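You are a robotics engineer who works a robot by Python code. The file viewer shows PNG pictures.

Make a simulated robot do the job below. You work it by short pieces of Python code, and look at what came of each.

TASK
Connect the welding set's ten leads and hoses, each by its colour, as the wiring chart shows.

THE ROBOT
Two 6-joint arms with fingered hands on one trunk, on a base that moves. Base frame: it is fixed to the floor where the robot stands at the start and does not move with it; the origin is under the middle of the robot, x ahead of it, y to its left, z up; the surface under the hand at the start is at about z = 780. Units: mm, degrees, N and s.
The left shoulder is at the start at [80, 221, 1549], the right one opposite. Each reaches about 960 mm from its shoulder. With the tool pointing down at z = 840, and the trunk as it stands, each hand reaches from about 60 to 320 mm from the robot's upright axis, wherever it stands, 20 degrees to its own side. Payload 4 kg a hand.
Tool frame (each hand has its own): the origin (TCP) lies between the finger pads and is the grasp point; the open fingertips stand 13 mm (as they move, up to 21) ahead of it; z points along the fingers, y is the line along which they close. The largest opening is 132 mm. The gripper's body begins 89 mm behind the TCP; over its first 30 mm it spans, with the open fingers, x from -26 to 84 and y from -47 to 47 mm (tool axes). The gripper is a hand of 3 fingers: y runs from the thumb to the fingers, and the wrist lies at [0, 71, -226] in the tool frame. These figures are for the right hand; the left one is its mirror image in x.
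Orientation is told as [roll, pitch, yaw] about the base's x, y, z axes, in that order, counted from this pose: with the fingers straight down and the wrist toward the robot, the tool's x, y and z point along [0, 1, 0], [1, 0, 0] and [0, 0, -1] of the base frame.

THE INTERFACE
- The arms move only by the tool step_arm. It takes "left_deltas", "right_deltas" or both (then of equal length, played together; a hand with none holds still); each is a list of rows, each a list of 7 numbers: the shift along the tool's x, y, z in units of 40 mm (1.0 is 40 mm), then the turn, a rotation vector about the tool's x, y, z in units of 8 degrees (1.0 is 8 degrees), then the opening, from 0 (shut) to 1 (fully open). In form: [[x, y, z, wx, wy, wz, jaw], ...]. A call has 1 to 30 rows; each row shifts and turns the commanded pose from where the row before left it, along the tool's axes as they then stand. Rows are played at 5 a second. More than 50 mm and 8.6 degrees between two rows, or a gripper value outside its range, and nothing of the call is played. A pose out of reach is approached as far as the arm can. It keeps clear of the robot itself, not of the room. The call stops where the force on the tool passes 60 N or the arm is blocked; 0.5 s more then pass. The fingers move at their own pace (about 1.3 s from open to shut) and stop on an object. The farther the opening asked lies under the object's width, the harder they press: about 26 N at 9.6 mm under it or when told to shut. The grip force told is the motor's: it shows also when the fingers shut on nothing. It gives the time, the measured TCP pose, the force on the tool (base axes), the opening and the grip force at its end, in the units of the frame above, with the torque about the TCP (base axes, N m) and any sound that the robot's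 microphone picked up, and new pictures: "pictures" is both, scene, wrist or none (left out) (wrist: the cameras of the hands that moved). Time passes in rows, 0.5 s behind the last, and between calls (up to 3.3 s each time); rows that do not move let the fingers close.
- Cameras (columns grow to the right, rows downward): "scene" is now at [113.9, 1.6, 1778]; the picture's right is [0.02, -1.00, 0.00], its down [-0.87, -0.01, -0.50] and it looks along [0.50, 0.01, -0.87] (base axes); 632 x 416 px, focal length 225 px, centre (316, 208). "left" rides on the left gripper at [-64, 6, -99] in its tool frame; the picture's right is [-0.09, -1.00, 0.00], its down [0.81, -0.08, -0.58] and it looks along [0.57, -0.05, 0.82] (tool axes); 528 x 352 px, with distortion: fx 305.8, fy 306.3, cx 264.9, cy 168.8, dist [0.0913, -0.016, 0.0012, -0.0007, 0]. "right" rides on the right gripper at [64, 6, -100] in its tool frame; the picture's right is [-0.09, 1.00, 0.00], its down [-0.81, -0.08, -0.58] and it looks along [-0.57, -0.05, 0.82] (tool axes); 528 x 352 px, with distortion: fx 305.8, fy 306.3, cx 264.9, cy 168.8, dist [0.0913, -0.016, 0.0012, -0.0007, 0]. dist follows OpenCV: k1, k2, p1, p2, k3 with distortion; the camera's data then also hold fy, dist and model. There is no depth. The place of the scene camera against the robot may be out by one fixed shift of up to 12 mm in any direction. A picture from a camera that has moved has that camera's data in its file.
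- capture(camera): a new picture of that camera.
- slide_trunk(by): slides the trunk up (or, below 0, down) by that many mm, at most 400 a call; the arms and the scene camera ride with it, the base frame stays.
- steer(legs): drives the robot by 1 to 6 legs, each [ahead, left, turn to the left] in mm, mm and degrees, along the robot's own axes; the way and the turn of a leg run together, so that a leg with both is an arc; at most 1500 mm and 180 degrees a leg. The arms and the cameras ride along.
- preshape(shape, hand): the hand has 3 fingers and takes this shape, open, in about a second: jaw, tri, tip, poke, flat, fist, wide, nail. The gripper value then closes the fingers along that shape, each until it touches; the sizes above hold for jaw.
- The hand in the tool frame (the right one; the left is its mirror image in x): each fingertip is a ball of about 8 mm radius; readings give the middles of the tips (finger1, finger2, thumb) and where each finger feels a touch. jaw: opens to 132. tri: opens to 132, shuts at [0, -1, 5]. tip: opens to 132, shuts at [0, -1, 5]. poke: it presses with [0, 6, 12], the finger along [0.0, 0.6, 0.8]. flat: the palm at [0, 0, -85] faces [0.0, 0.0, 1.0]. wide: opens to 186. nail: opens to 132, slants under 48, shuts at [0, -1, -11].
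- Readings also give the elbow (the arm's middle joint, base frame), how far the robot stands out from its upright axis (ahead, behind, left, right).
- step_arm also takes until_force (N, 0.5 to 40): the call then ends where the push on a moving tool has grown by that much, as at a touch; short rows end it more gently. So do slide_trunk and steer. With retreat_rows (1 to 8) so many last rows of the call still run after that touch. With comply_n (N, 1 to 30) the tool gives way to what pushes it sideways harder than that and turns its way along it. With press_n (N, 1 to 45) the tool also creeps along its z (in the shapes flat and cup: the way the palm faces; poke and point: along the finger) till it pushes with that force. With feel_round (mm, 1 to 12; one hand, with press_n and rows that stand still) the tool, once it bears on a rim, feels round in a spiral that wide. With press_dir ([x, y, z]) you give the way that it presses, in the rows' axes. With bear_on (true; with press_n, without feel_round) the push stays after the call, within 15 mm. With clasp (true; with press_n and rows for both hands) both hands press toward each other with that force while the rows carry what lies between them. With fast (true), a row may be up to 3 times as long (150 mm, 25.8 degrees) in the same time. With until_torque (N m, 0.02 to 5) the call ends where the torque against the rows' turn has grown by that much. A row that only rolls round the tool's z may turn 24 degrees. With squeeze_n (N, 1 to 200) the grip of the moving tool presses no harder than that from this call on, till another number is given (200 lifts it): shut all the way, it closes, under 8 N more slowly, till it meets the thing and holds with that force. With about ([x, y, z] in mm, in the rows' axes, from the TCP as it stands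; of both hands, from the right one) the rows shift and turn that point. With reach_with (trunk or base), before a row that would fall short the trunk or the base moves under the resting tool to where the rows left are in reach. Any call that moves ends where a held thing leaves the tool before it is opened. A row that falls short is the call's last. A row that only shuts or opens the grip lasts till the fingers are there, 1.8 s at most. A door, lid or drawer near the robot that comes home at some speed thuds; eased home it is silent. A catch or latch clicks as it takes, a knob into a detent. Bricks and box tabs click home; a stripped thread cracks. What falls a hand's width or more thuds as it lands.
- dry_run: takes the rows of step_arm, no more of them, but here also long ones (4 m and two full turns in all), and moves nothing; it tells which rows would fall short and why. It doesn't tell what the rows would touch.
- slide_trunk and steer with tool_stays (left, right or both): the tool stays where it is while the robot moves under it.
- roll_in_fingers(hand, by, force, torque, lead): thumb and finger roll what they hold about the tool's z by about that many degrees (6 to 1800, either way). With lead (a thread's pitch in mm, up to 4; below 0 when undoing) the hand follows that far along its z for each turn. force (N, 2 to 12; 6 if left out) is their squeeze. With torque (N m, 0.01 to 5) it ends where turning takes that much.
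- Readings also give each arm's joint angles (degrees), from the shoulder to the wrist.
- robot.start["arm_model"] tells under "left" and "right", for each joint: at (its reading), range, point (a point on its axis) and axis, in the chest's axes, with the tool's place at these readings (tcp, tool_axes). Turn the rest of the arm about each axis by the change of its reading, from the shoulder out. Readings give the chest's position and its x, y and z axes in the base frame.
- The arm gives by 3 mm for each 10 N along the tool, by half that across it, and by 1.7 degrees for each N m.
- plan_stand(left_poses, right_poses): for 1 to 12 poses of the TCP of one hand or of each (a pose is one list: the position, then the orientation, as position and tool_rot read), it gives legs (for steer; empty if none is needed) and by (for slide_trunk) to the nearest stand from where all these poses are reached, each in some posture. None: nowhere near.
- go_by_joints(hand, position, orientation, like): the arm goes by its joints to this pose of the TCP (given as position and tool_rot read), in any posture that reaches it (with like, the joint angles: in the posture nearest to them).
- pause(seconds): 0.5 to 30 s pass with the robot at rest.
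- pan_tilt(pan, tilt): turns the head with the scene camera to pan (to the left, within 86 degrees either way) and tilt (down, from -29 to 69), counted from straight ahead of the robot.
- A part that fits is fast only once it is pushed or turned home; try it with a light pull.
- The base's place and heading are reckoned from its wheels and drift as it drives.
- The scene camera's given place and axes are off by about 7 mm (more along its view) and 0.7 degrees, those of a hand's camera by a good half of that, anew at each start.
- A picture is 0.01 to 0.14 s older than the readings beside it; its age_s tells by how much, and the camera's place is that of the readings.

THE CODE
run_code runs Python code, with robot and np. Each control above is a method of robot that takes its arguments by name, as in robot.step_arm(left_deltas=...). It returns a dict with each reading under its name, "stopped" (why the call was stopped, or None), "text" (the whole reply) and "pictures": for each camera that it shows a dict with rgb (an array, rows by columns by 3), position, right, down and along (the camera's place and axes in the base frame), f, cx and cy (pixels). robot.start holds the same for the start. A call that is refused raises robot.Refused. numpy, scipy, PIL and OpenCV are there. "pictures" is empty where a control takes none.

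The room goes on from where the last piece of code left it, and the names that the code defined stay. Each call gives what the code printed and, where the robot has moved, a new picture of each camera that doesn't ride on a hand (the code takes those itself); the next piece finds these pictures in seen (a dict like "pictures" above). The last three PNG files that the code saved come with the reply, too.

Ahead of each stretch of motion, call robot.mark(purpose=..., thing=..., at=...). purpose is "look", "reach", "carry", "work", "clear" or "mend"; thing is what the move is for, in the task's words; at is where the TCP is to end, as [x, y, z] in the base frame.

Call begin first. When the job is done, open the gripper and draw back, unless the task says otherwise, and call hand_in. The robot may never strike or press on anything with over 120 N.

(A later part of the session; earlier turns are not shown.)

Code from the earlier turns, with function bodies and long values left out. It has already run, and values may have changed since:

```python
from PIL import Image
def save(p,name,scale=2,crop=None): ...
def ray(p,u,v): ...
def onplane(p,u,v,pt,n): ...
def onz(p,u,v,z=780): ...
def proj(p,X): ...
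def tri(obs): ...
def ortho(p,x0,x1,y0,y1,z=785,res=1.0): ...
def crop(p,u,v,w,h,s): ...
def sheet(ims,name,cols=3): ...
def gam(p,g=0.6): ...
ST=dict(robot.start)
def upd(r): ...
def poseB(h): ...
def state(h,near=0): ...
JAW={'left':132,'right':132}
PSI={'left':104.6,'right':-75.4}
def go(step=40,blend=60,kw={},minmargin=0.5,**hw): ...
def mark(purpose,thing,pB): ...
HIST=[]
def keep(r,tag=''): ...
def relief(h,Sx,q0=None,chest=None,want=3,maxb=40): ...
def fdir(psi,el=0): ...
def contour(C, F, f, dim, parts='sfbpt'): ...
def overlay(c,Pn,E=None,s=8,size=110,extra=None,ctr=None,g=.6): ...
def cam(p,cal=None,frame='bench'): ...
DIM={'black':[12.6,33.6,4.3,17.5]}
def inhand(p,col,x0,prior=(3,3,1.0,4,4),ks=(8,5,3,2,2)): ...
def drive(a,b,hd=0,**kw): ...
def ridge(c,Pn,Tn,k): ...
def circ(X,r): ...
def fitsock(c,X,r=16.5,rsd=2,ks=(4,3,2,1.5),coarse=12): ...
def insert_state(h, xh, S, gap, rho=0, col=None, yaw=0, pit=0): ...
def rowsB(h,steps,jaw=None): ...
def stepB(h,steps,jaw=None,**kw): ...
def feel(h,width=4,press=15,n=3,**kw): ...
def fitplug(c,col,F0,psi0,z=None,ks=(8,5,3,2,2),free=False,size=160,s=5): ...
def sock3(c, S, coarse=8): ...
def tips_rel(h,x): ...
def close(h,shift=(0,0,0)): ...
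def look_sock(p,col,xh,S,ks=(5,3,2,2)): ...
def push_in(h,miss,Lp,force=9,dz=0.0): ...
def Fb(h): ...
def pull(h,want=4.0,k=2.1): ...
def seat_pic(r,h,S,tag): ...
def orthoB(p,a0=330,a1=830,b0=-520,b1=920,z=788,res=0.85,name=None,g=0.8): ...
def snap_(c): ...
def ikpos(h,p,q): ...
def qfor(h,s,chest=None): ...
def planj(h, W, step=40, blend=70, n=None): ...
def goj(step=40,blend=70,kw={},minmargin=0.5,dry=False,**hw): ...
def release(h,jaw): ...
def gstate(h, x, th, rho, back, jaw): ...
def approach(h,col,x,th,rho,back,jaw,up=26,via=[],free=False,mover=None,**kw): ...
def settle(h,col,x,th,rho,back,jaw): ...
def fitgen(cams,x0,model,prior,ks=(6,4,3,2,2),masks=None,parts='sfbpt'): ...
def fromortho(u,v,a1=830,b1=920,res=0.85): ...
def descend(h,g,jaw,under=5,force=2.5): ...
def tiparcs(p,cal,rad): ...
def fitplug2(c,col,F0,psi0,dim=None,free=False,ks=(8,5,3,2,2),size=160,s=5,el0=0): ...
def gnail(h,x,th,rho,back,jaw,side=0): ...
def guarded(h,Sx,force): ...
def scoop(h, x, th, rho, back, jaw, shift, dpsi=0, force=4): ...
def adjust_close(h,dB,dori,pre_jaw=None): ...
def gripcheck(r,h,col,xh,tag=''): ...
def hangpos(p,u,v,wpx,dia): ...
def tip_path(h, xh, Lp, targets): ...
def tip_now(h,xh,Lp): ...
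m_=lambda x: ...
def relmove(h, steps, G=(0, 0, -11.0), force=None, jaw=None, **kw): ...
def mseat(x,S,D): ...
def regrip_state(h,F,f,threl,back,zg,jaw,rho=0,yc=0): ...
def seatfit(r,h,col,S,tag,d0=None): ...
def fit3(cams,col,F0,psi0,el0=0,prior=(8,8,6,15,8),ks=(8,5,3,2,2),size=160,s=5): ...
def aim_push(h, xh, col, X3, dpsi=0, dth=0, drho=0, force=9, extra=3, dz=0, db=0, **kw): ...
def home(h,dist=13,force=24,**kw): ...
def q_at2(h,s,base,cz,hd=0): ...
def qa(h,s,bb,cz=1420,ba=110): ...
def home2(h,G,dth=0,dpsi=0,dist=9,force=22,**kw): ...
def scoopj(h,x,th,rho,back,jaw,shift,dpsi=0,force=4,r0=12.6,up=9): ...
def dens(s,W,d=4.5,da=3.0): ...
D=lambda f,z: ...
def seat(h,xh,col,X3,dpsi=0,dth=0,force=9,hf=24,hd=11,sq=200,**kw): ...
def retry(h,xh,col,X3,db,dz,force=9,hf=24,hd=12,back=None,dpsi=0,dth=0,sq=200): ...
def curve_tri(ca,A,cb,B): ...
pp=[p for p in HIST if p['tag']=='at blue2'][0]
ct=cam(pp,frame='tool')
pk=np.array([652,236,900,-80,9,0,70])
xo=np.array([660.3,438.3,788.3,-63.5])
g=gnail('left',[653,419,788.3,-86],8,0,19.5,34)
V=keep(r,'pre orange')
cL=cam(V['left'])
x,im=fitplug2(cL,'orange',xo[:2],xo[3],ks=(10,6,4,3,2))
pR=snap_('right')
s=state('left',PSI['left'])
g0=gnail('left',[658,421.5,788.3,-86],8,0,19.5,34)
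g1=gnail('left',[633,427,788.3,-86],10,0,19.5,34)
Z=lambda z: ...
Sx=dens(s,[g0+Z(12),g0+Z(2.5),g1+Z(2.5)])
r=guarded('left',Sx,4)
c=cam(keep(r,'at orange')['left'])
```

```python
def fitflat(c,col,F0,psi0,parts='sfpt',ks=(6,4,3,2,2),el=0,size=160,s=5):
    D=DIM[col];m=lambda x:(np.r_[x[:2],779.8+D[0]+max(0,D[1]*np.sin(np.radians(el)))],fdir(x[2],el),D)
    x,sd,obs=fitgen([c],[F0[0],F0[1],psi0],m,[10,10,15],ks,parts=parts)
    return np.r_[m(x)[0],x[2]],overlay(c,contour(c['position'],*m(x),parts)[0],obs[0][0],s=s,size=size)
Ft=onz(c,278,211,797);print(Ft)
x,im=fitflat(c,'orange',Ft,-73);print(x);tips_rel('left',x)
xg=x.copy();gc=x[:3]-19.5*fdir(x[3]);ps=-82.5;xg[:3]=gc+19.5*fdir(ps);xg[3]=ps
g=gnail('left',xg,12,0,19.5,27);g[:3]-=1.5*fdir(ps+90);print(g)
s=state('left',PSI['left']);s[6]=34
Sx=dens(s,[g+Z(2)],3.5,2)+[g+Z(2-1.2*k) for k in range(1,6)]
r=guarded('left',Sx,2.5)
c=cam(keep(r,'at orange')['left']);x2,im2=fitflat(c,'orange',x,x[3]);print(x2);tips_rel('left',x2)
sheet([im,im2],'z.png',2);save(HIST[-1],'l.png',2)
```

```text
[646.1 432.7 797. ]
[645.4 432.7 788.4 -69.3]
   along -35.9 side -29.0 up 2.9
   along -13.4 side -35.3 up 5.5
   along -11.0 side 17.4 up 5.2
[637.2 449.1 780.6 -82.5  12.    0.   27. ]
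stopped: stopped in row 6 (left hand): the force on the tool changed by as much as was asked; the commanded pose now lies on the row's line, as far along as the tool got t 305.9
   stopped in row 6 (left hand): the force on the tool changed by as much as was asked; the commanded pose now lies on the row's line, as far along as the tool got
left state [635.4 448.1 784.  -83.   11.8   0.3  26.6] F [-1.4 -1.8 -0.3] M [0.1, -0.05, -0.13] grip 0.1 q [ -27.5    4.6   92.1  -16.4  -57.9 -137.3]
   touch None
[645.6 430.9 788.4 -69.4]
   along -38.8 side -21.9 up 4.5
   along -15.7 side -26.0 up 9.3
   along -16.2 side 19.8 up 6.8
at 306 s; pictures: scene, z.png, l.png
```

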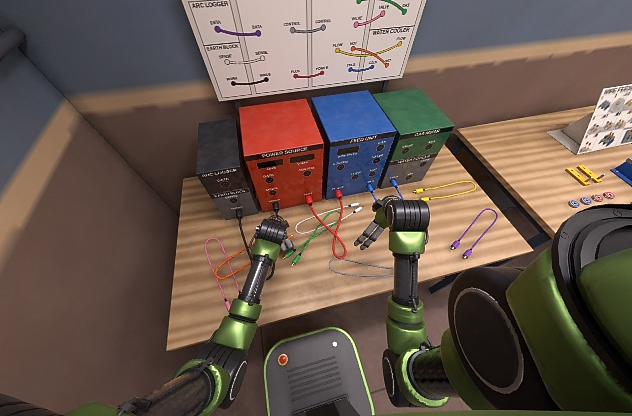

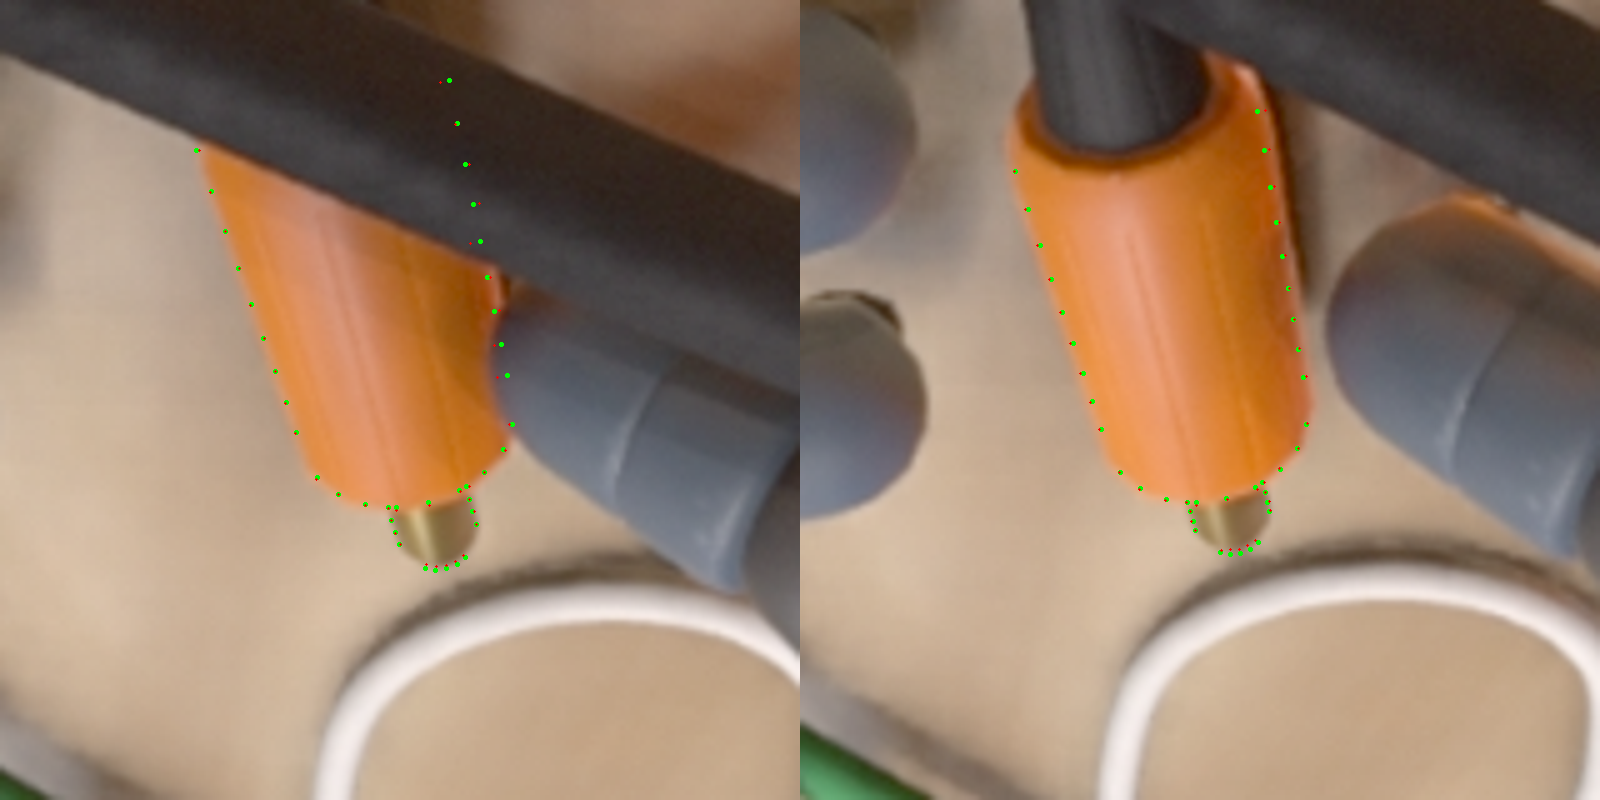

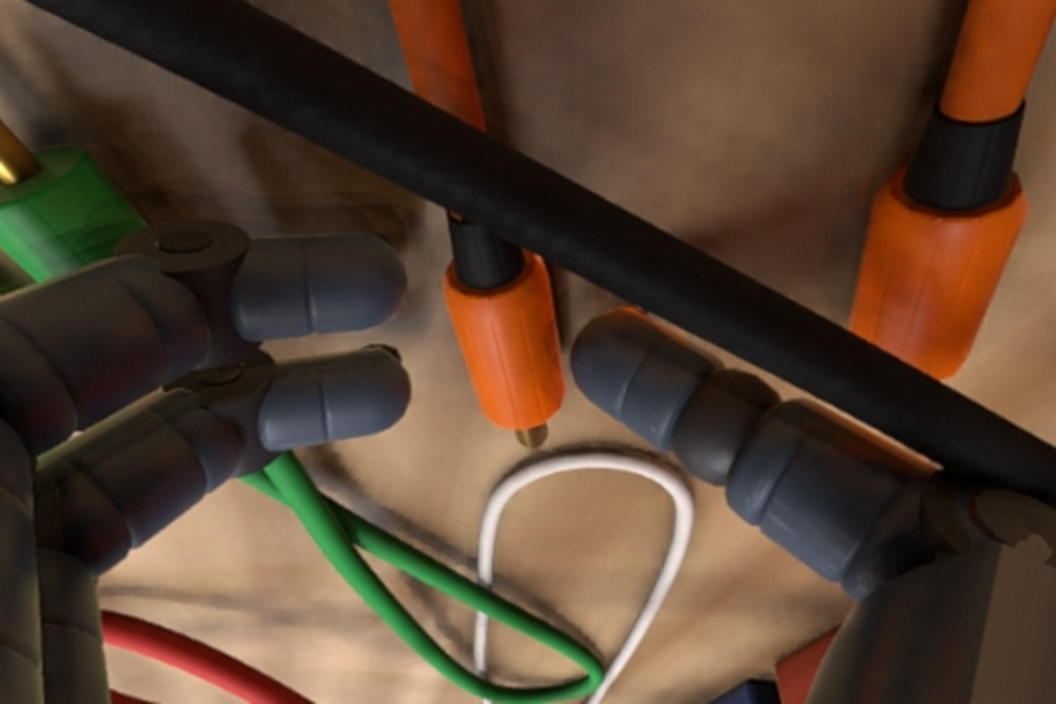

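```python
fv=fdir(-78)
r=relmove('left',[list(1.5*fv+[0,0,-1.0])+[0,0,0]]*2+[[0,0,-1.2,0,0,0]]*4,force=3.5)
c=cam(keep(r,'at orange')['left']);x2,im2=fitflat(c,'orange',x2,x2[3],parts='sfbpt');print(x2);tips_rel('left',x2)
p_,Rt=poseB('left');T=np.array([p_+Rt@np.array(t) for t in ST['left_fingertips']]);print(T)
ims=[im2]
if T[0,2]<790.8:
    r=stepB('left',[[0,0,0],[0,0,0],[0,0,0]],jaw=0,pictures='wrist',squeeze_n=15)
    xh,im=gripcheck(r,'left','orange',[19.5,0,-8,-5,11],'orange closed');ims.append(im)
sheet(ims,'z.png',2);save(HIST[-1],'l.png',2)
```

```text
stopped: stopped in row 6 (left hand): the force on the tool changed by as much as was asked; the commanded pose now lies on the row's line, as far along as the tool got t 307.8
   stopped in row 6 (left hand): the force on the tool changed by as much as was asked; the commanded pose now lies on the row's line, as far along as the tool got
left state [636.  446.2 780.7 -82.7  11.9   0.9  26.2] F [-1.  -1.6  0.6] M [0.06, -0.11, -0.05] grip 0.1 q [ -28.     4.7   91.4  -17.4  -57.1 -136.1]
   touch None tips [[-12.1, 22.4, -11.7], [11.8, 20.9, -11.6], [-0.4, -22.8, -11.4]] front 712.4
[644.9 434.1 788.4 -69.3]
   along -33.6 side -22.7 up 0.9
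   along -10.5 side -26.8 up 5.8
   along -12.0 side 18.6 up 3.7
[[611.8 457.5 789.3]
 [616.2 434.5 794.2]
 [658.1 451.8 792.1]]
stopped: None t 309.3
left state [636.  446.7 780.7 -82.8  11.9   0.4  14.8] F [ 0.7 -1.5  1.8] M [0.08, -0.11, -0.05] grip 14.6 q [ -27.7    4.9   91.3  -16.6  -57.3 -136.7]
   touch [[-13.3, 10.5, -11.2], [9.3, 5.2, -9.1], [1.2, -10.0, -11.8]]
   inhand [17.4 -4.4 -4.6 -8.4 17.8] axis beyond tips [-3.6, 3.6, 3.3] tips [[-11.8, 16.4, -10.8], [11.4, 11.3, -11.2], [0.7, -15.5, -13.0]] touch [[-13.3, 10.5, -11.2], [9.3, 5.2, -9.1], [1.2, -10.0, -11.8]]
at 309 s; pictures: scene, z.png, l.png
```

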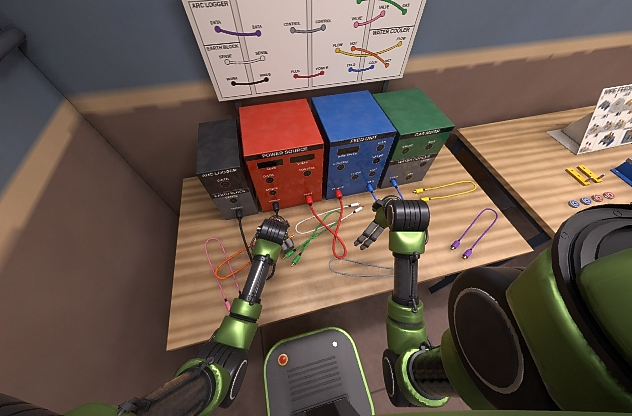

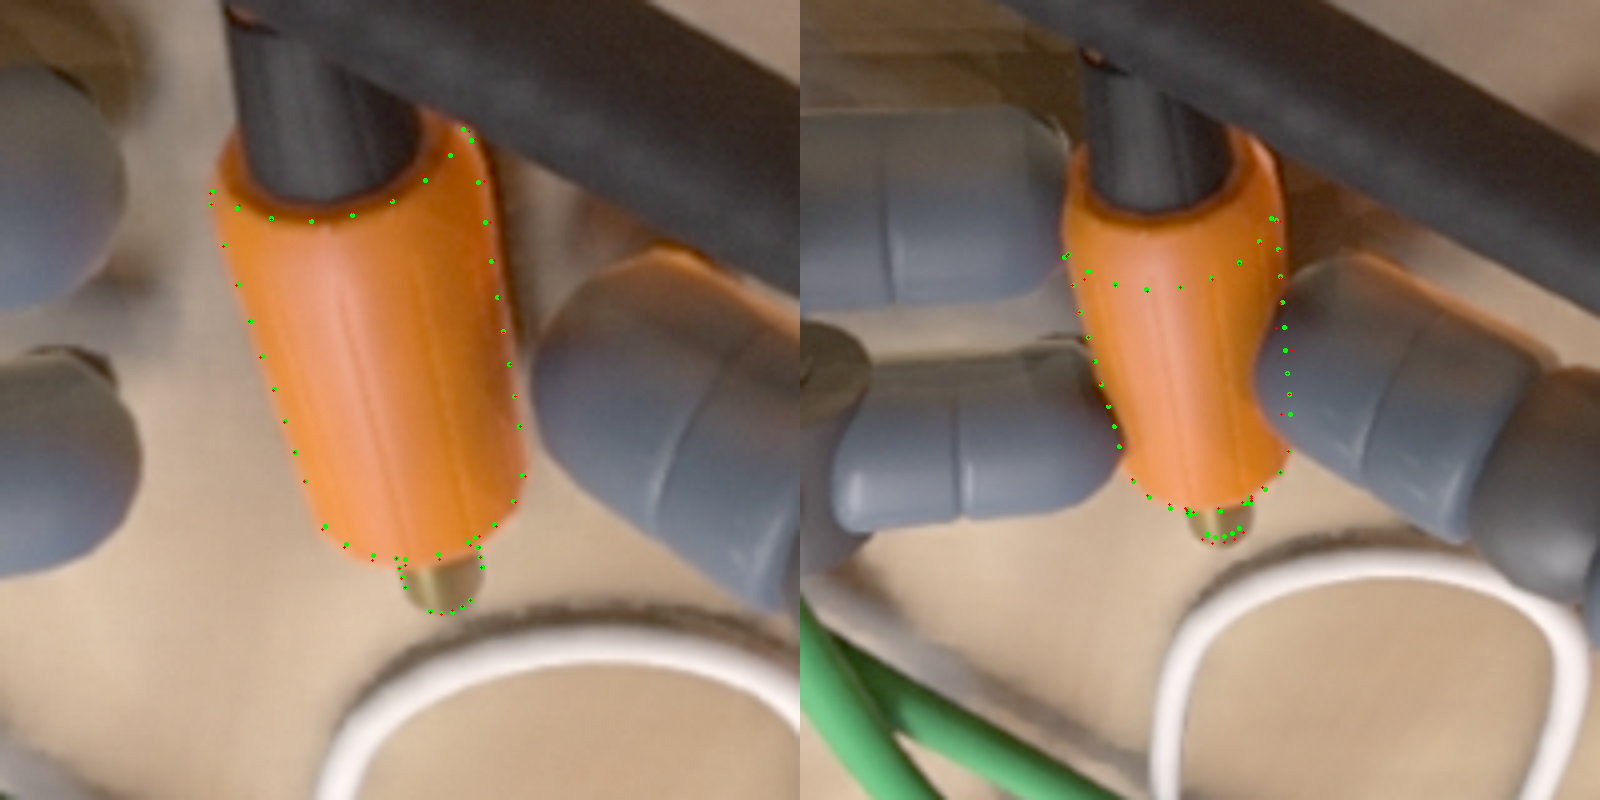

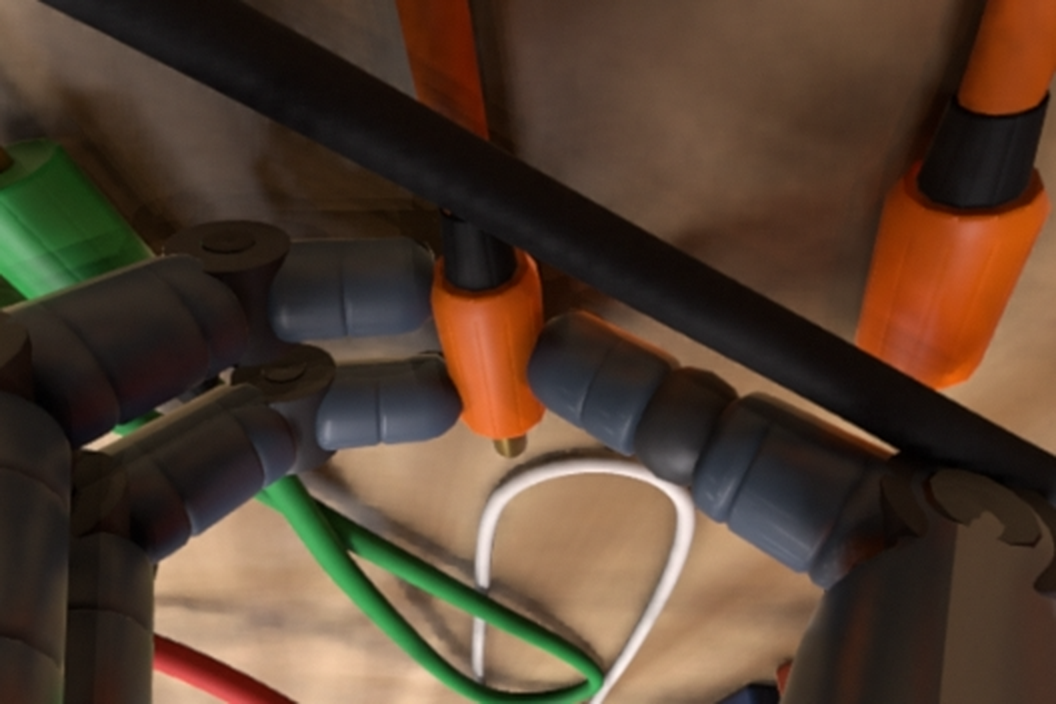

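```python
xh,sd,im=inhand(HIST[-1],'orange',[13.5,-4,-8,-11,10],prior=(3,3,2,4,4),ks=(5,3,2,2));print(xh)
mark('reach','orange lead',state('left'))
r=relmove('left',[[-1.5,-5,0.4,-3,0,0,0],[-1.5,-5,0,-3,0,0,0],[0,0,0,0,0,0,25]],G=(0,0,-11))
c=cam(keep(r,'at orange')['left']);x2,im2=fitflat(c,'orange',onz(c,*proj(c,poseB('left')[0]+poseB('left')[1]@xh[:3])[0],788.4),-76,parts='sfbpt');print(x2);tips_rel('left',x2)
sheet([im,im2],'z.png',2);save(HIST[-1],'l.png',2)
```

```text
[13.4 -4.3 -8.9 -9.8  9.8]
stopped: None t 310.6
left state [634.2 436.8 780.6 -88.4  12.1   0.3  25.1] F [ 0.2  1.1 -0.2] M [-0.01, -0.01, 0.01] grip 0.0 q [ -27.7    5.2   90.8  -12.2  -55.8 -143.1]
   touch None tips [[-11.9, 20.6, -11.9], [12.8, 20.7, -10.4], [0.3, -22.4, -12.1]] front 710.4
[641.7 424.4 788.4 -71.3]
   along -33.7 side -18.8 up 1.2
   along -10.4 side -26.1 up 4.9
   along -9.7 side 18.8 up 4.2
at 311 s; pictures: scene, z.png, l.png
```

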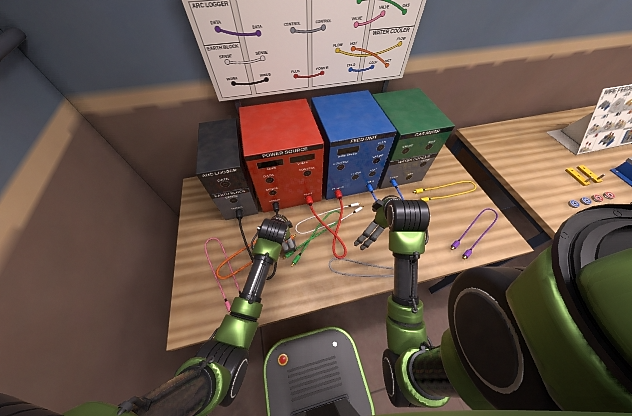

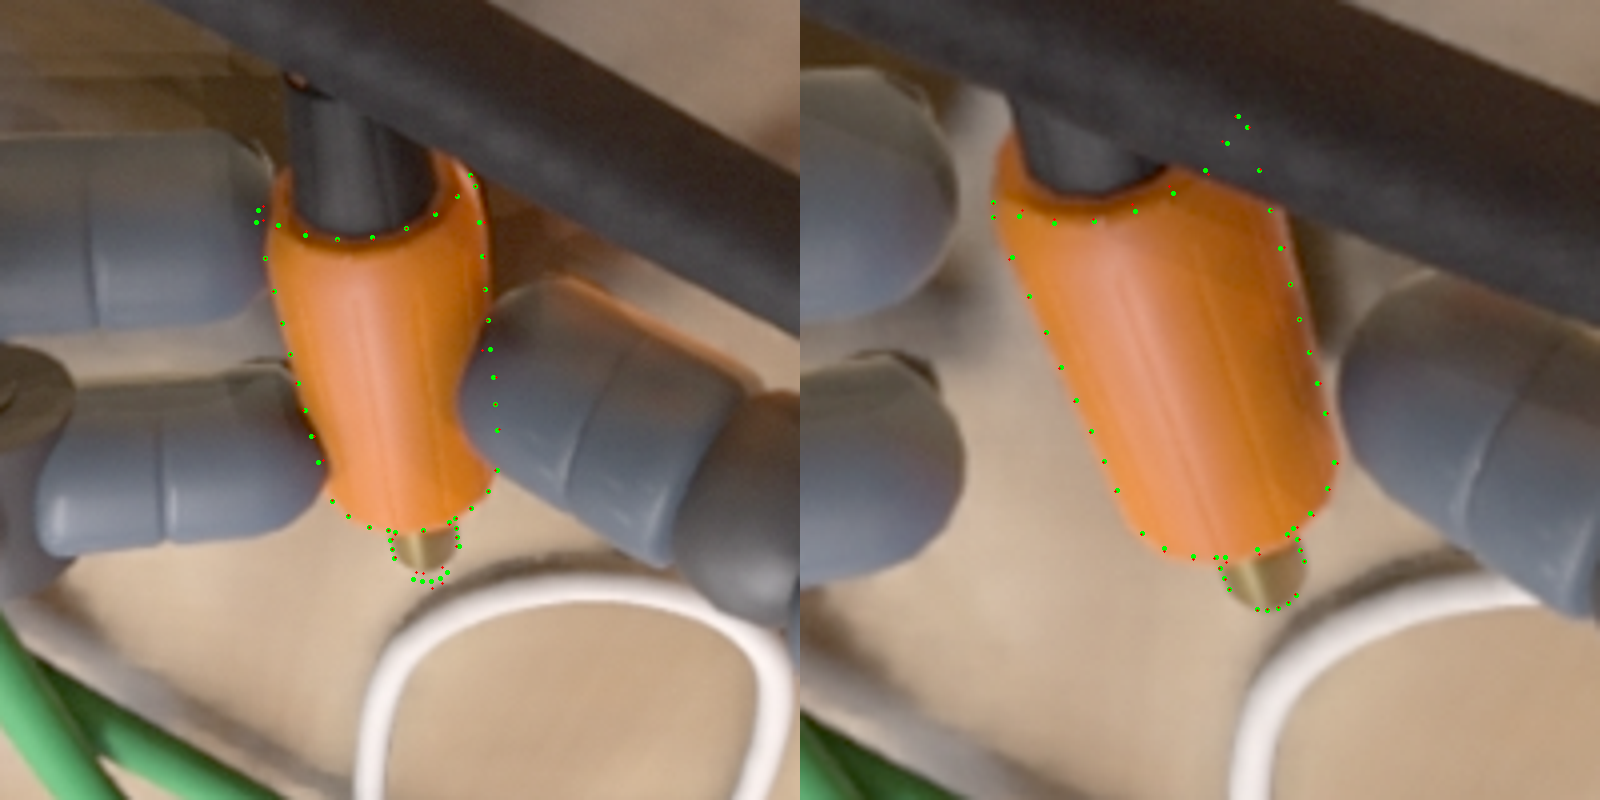

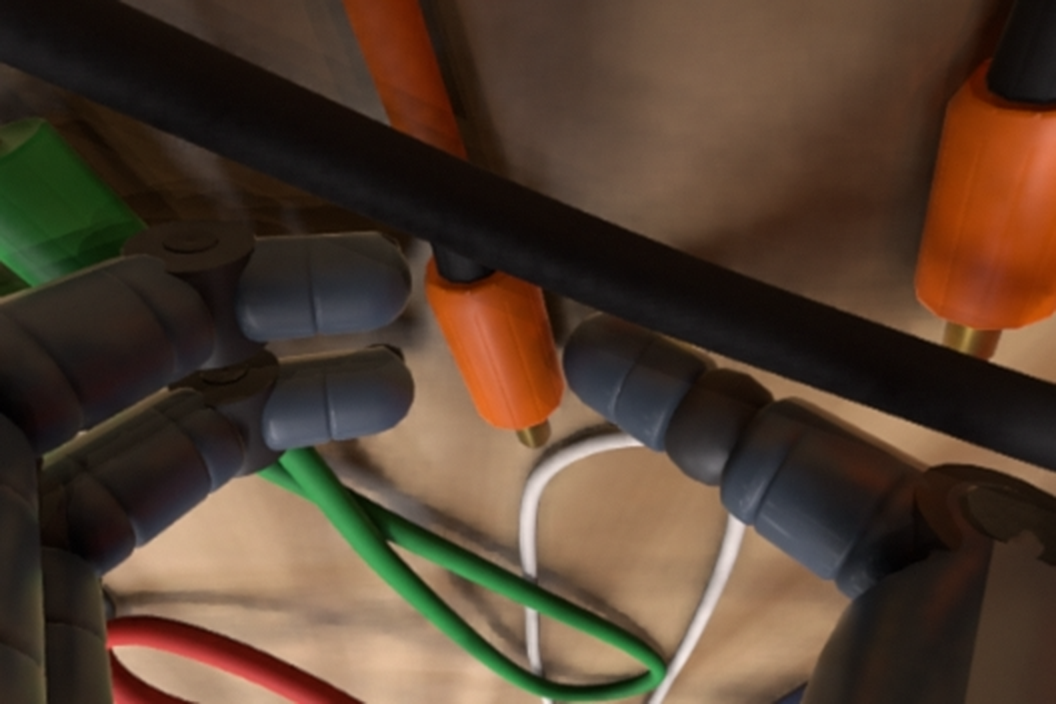

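```python
r=relmove('left',[[0.6,2.2,-0.1,4.5,0,0,25],[0.6,2.1,-0.3,4.5,0,0,25],[0,0,0,0,0,0,0],[0,0,0,0,0,0,0],[0,0,0,0,0,0,0]],G=(0,0,-11));PSI['left']=state('left',-80)[3]
xh,im=gripcheck(r,'left','orange',[18,-2,-8,-5,10],'orange closed')
sheet([im],'z.png',1);save(HIST[-1],'l.png',2)
```

```text
stopped: None t 312.6
left state [636.7 439.6 779.5 -79.6  12.1   0.2  13.4] F [ 2.3 -0.9  1.3] M [0.09, -0.04, -0.12] grip 15.0 q [ -28.9    5.2   90.8  -19.5  -58.5 -131.8]
   touch [[-12.5, 10.1, -11.2], [9.4, 6.2, -8.9], [-0.4, -8.7, -10.8]] tips [[-12.0, 15.1, -10.9], [12.9, 11.9, -10.9], [-0.8, -14.6, -13.6]] front 708.4
   inhand [16.  -3.1 -7.8 -6.2  9.2] axis beyond tips [-1.7, 2.3, 3.2] tips [[-12.0, 15.1, -10.9], [12.9, 11.9, -10.9], [-0.8, -14.6, -13.6]] touch [[-12.5, 10.1, -11.2], [9.4, 6.2, -8.9], [-0.4, -8.7, -10.8]]
at 313 s; pictures: scene, z.png, l.png
```

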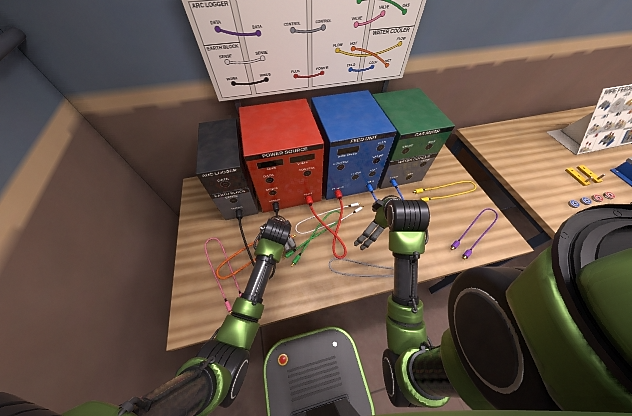

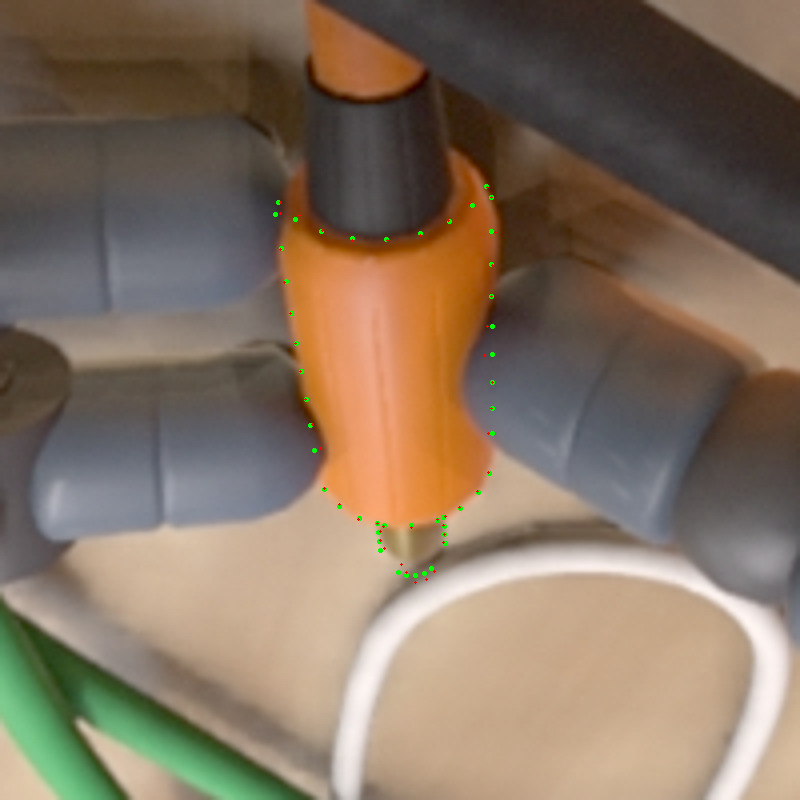

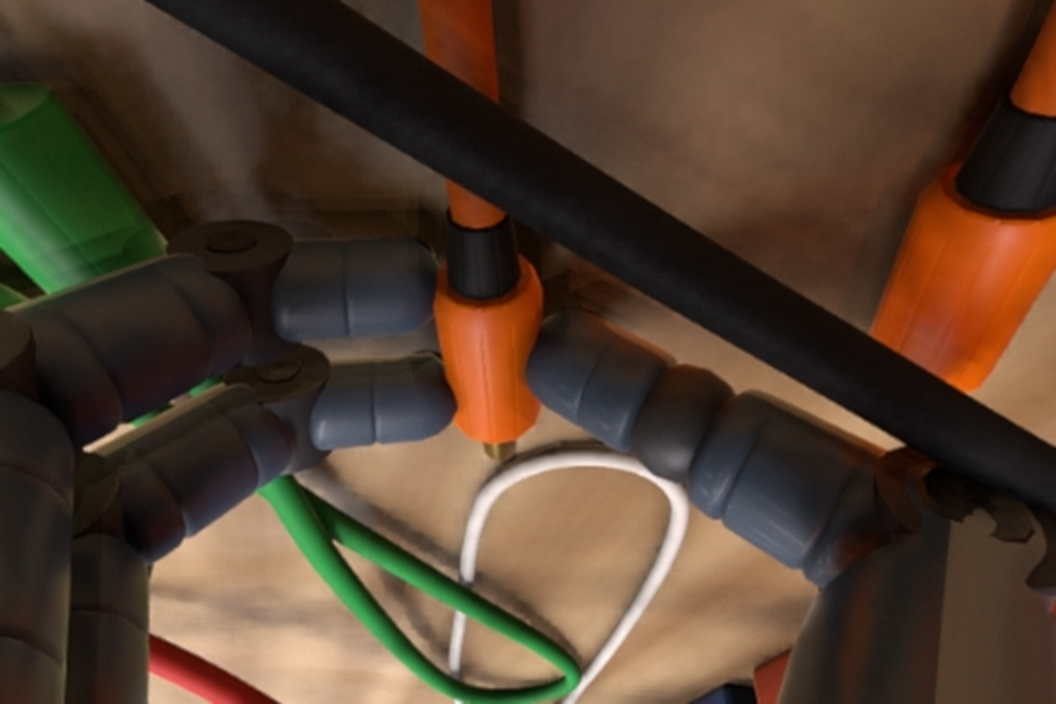

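```python
for w in ([641,400,808,-78,17,0],[640,345,875,-78,28,0],[635,290,1000,-76,44,0],[635,270,1190,-74,62,0],[640,280,1400,-70,80,0],[665,400,1440,-55,85,0],[665,480,1440,-52,85,0]): print(w,qa('left',w,454,1372,111))
for ba,bb in ((110,130),(85,130),(85,90),(60,90)):
    print(ba,bb,[qa('left',w,bb,1372,ba) for w in ([662,115,1440,-52,85,0],[662,115,1340,-52,80,0],[610,95,1200,-46,60,0],[575,85,1090,-40,45,0])])
for w in ([600,-130,1090,-40,45,0],[650,-146,930,-18,22,0],[735,-148,820,-6,10,0],[767,-148,820,-6,10,0],[767,47,895,-6,10,0]): print(w,qa('left',w,-125,1372))
```

```text
[641, 400, 808, -78, 17, 0] ([-31, 8, 91, -19, -60, -127], 45)
[640, 345, 875, -78, 28, 0] ([-34, 9, 99, -14, -62, -122], 48)
[635, 290, 1000, -76, 44, 0] ([-36, 11, 111, -10, -66, -114], 36)
[635, 270, 1190, -74, 62, 0] ([-36, 21, 124, -5, -76, -106], 23)
[640, 280, 1400, -70, 80, 0] ([-34, 40, 129, -5, -87, -95], 18)
[665, 400, 1440, -55, 85, 0] ([-24, 42, 138, -9, -94, -93], 9)
[665, 480, 1440, -52, 85, 0] ([-12, 41, 143, 0, -98, -93], 4)
110 130 [([-20, 41, 141, -8, -97, -94], 6), ([-20, 25, 143, -9, -87, -95], 4), ([-35, 12, 144, -30, -93, -98], 3), ([-45, 5, 137, -44, -98, -92], 10)]
85 130 [([-18, 42, 137, -7, -93, -93], 10), ([-19, 27, 139, -7, -84, -95], 8), ([-32, 14, 141, -28, -91, -98], 6), ([-42, 7, 134, -41, -96, -93], 13)]
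85 90 [([-11, 41, 139, 0, -95, -93], 8), ([-12, 26, 141, 0, -85, -96], 6), ([-25, 12, 144, -22, -91, -101], 3), ([-36, 4, 139, -37, -94, -97], 8)]
60 90 [([-11, 42, 135, 1, -91, -93], 12), ([-11, 28, 136, 1, -82, -97], 11), ([-24, 14, 140, -20, -89, -101], 7), ([-33, 6, 135, -35, -93, -98], 12)]
[600, -130, 1090, -40, 45, 0] ([-36, 4, 139, -37, -94, -97], 8)
[650, -146, 930, -18, 22, 0] ([-38, 15, 101, -47, -106, -80], 9)
[735, -148, 820, -6, 10, 0] ([-32, 35, 53, -40, -98, -63], 17)
[767, -148, 820, -6, 10, 0] ([-30, 42, 41, -40, -93, -61], 22)
[767, 47, 895, -6, 10, 0] ([-12, 27, 79, -41, -99, -90], 16)
at 313 s; pictures: none, as the robot has not moved
```

```python
_relief=relief
def relief(h,Sx,q0=None,chest=None,want=1.5,maxb=12): return _relief(h,Sx,q0,chest,want,maxb)
W=[[641,405,806,-79,16,0,0],[641,345,872,-78,27,0,0],[642,290,1000,-76,44,0,0],[646,250,1190,-74,62,0,0],[655,185,1385,-68,79,0,0],[664,120,1435,-56,85,0,0]]
mark('carry','orange lead',insert_state('left',xh,[785,-148,831],0))
r=go(step=38,blend=60,left=W,kw=dict(pictures='wrist',squeeze_n=14))
xh,im=gripcheck(r,'left','orange',xh,'orange up');save(HIST[-1],'l.png',2)
pR=snap_('right');save(pR,'r.png',2)
```

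```text
left rows 22 ik err 0.0 min margin 27.5 at 14 [ -39.    28.7  119.5   -9.   -76.1 -100.2] end [-54.4  50.7 102.5 -40.5 -73.  -76. ] clear [121.2 148.  148.  125.9 176.  335.1 318.9]
stopped: None t 318.3
left state [ 661.6  120.7 1435.7  -56.2   85.2   -0.3   12.3] F [ 0.   0.3 -0.3] M [-0.02, -0.01, 0.0] grip 13.8 q [-54.9  50.5 103.8 -40.6 -73.8 -76.5]
   inhand [18.2 -2.4 -5.7 -6.5  5.4] axis beyond tips [2.4, 4.5, 5.7] tips [[-12.0, 15.7, -11.1], [12.3, 13.2, -11.0], [-0.6, -14.2, -13.1]] touch [[-12.0, 9.2, -10.0], [9.7, 6.6, -8.1], [0.8, -10.1, -10.5]]
at 319 s; pictures: scene, l.png, r.png
```

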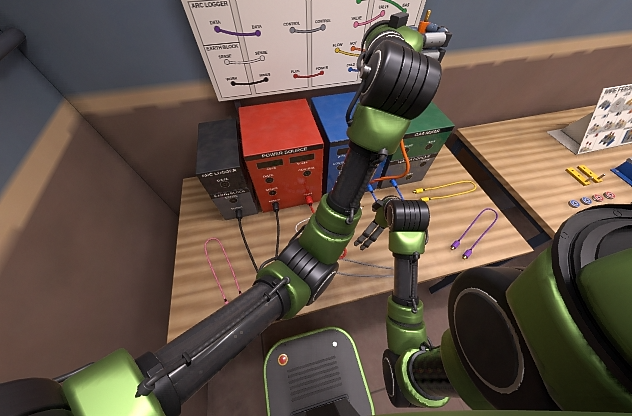

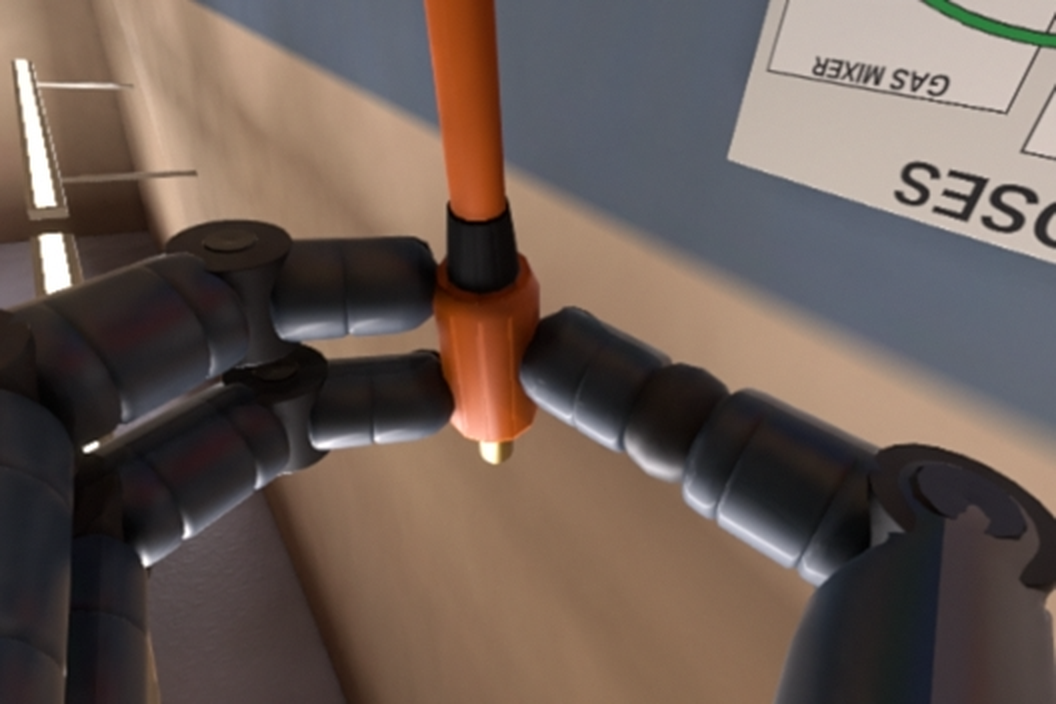

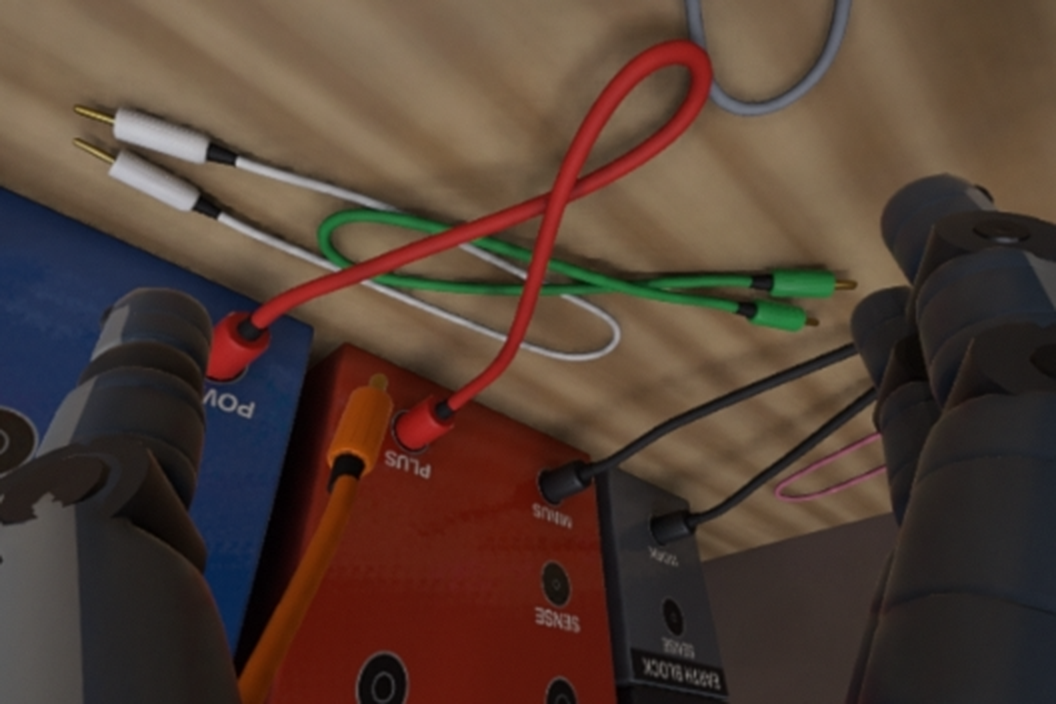

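```python
print(hangpos(pR,182,212,24,17.2))
r=stepB('left',[[0,0,0]],squeeze_n=8,pictures='none')
r=drive(92,112,tool_stays='left')
pl=snap_('left');x_,sd,im=inhand(pl,'orange',xh,prior=(3,3,3,4,5));print(x_,ST['left_fingertips'],ST['left_gripper_width'],ST.get('left_touch'));sheet([im],'z.png',1)
pR=snap_('right');save(pR,'r.png',2)
```

```text
[642.6 208.9 928.2]
stopped: None t 323.4
left state [ 661.7  120.7 1435.5  -56.2   85.2   -0.3   12.3] F [-0.4  0.1 -1. ] M [-0.0, 0.01, 0.03] grip 8.4 q [-54.9  50.5 103.8 -40.6 -73.8 -76.5]
   touch [[-12.1, 10.3, -9.6], [10.0, 6.8, -8.8], [0.0, -9.0, -9.6]]
stopped: None t 330.8
base [ 94.7 115.1   0.3]
left state [ 663.8  121.6 1436.4  -56.    85.3   -0.1   12.3] F [ 0.   0.3 -1.2] M [-0.01, -0.01, -0.03] grip 7.9 q [-12.6  40.7 139.6   3.6 -93.9 -92.9]
right state [ 517.1 -159.   961.1   49.9   18.1    0.   131.8] F [-0.1  0.2 -0.5] M [0.02, 0.01, 0.0] grip 0.0 q [  14.1  -13.1  140.1   -4.   -83.9 -148.2]
[15.7 -2.  -6.3 -3.8  7.7] [[-11.7, 15.9, -11.6], [12.3, 13.2, -11.0], [0.8, -15.1, -11.7]] 12.3 [[-11.8, 9.9, -8.7], [10.4, 6.9, -8.6], [0.3, -8.0, -9.4]]
at 332 s; pictures: scene, z.png, r.png
```

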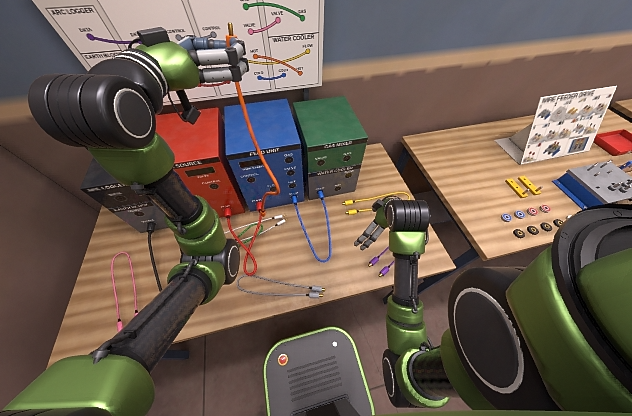

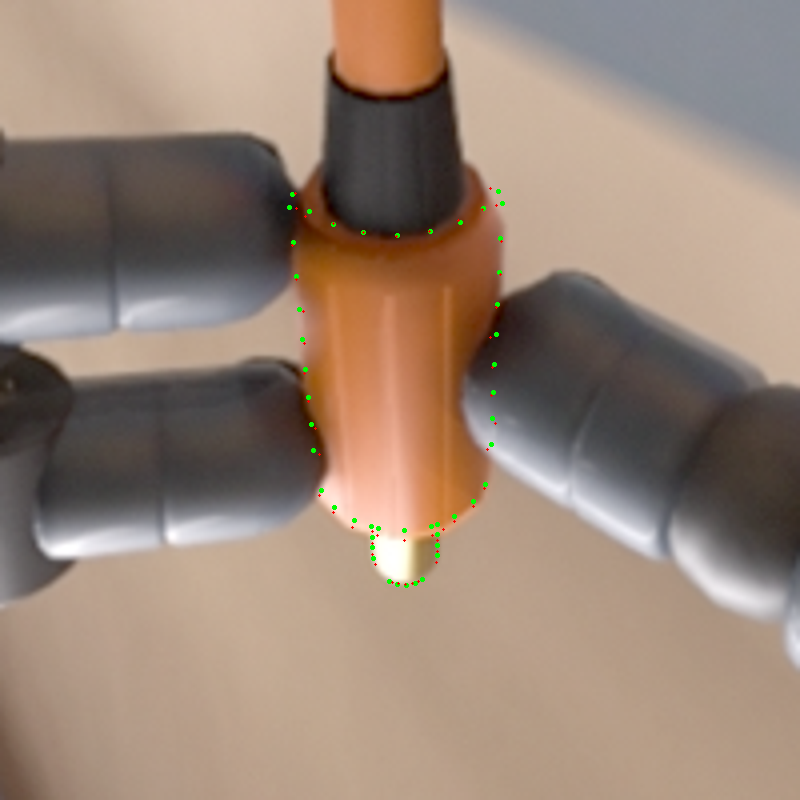

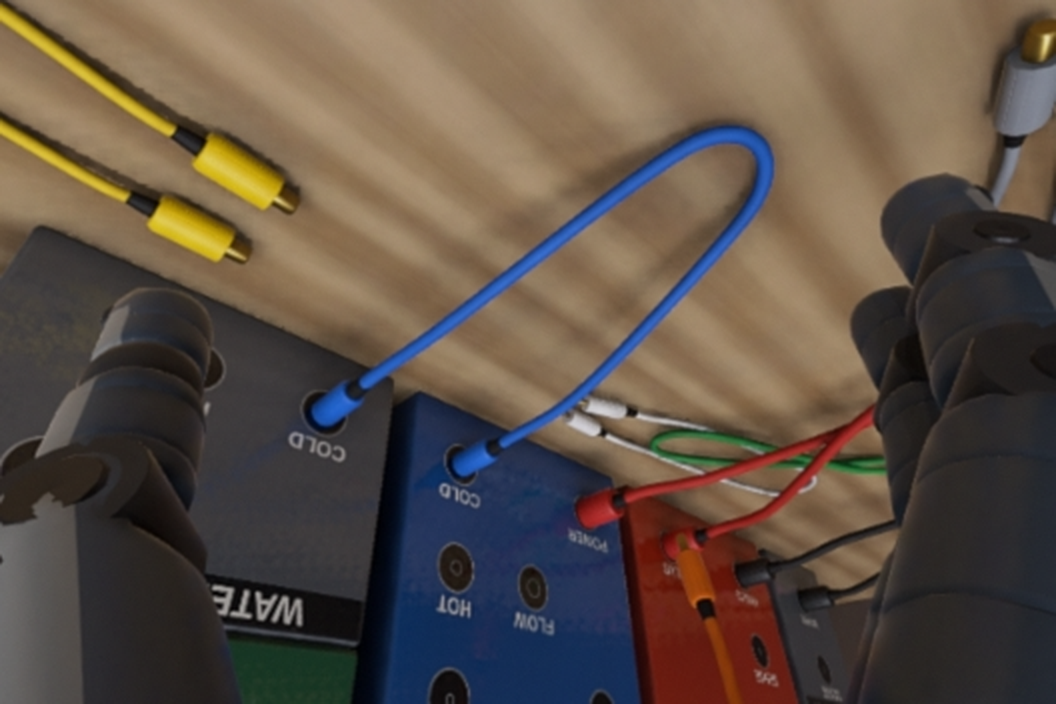

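```python
cR=cam(pR);cs=cam(seen['scene'])
P=hangpos(pR,347,289,15,17.2);print(P,proj(cs,P))
sheet([crop(pR,347,289,70,70,8),crop(seen['scene'],265,195,70,70,8)],'z.png',2)
for d in (300,330,360,390):
    o,v=ray(cR,347.3,289);X=o+v*d;print(d,X,proj(cs,X))
```

```text
[639.4  95.9 937.7] [[286.4 215.8]]
300 [596.6  23.3 960.1] [[309.  218.4]]
330 [611.2  48.4 952.4] [[301.  217.5]]
360 [625.9  73.4 944.7] [[293.2 216.7]]
390 [640.5  98.4 937. ] [[285.6 215.8]]
at 332 s; pictures: z.png
```

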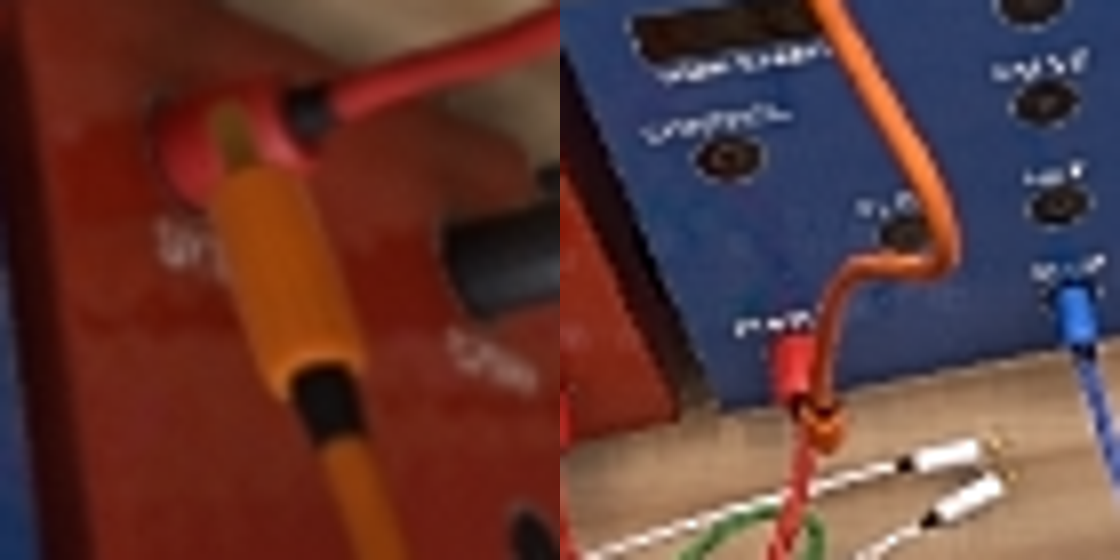

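```python
print(tri([(cR,347.3,289),(cs,263.1,213.7)]))
xh=np.array([16.5,-2.2,-6.2,-4.5,7])
W=[[637,56,1362,-55,84,0,0],[628,54,1290,-53,76,0,0],[592,46,1170,-47,57,0,0],[566,40,1070,-42,43,0,0]]
r=go(step=34,blend=50,left=W,kw=dict(pictures='none',squeeze_n=10))
r=drive(110,-75)
S=np.array([785,-148,831.])
gi=insert_state('left',xh,S,16.7+16,-8,pit=1.5);print(gi)
W=[[640,-148,935,-22,22,-5,0],gi]
r=go(step=34,blend=60,left=W,kw=dict(pictures='wrist'))
V=keep(r,'orange pre');xh,X3,tip,f=look_sock(V['left'],'orange',xh,S,ks=(8,5,3,2,2));save(V['left'],'l.png',2);print(r['left_touch'],ST['left_fingertips'])
pR=snap_('right');save(pR,'r.png',2)
```

```text
[685.8 177.2 912.4]
left rows 14 ik err 0.0 min margin 5.3 at 5 [-29.4  20.1 141.7 -16.7 -83.3 -93.7] end [-46.6   6.7 131.2 -43.1 -95.8 -90.9] clear [253.4 297.  253.4 185.8 349.7 289.2 328.5]
stopped: None t 335.5
left state [ 566.1   38.8 1068.5  -42.2   42.9   -0.1   12.3] F [-0.8  0.2  0. ] M [-0.02, -0.01, -0.03] grip 11.0 q [-47.1   6.3 131.8 -43.2 -96.1 -90.9]
stopped: None t 337.6
base [112.6 -76.6  -0.2]
left state [ 581.1 -158.  1069.5  -42.7   42.9   -0.1   12.2] F [-0.6  0.  -0.7] M [0.0, -0.01, 0.0] grip 10.0 q [-47.    6.4 131.8 -43.2 -96.1 -91. ]
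right state [ 529.1 -354.9  959.6   49.4   18.2    0.1  131.8] F [0.1 0.2 0.3] M [0.03, 0.01, 0.04] grip 0.0 q [  14.1  -13.   140.    -4.1  -83.9 -148.2]
[ 736.8 -150.1  822.6   -4.7    9.1   -7.8    0. ]
left rows 12 ik err 0.0 min margin 9.9 at 6 [ -39.1   19.6   93.8  -40.4 -105.1  -75.6] end [-32.5  39.2  47.9 -31.9 -95.8 -59. ] clear [ 35.9  40.  107.3  33.2  37.2 308.2 190.2]
stopped: None t 340.7
left state [ 734.8 -148.7  820.7   -4.9    9.1   -7.6   12.5] F [-0.4  0.3  0. ] M [-0.01, 0.03, -0.01] grip 10.3 q [-32.8  38.   50.3 -32.2 -96.9 -59.5]
inhand [16.5 -2.1 -7.  -3.2  3.1] | socket [ 785.  -149.3  831.9] by size [ 787.9 -149.8  830.2] good 0.92 | tip [ 767.3 -147.3  831.8] dir [-0.9  5.4] | miss [17.7 -2.1  0.1] [20.6 -2.5 -1.6]
[[-11.3, 8.8, -10.4], [11.1, 6.4, -9.9], [0.0, -8.8, -11.7]] [[-11.6, 14.8, -10.8], [12.3, 13.2, -11.0], [0.3, -14.8, -12.9]]
at 341 s; pictures: scene, z.png, l.png, r.png
```

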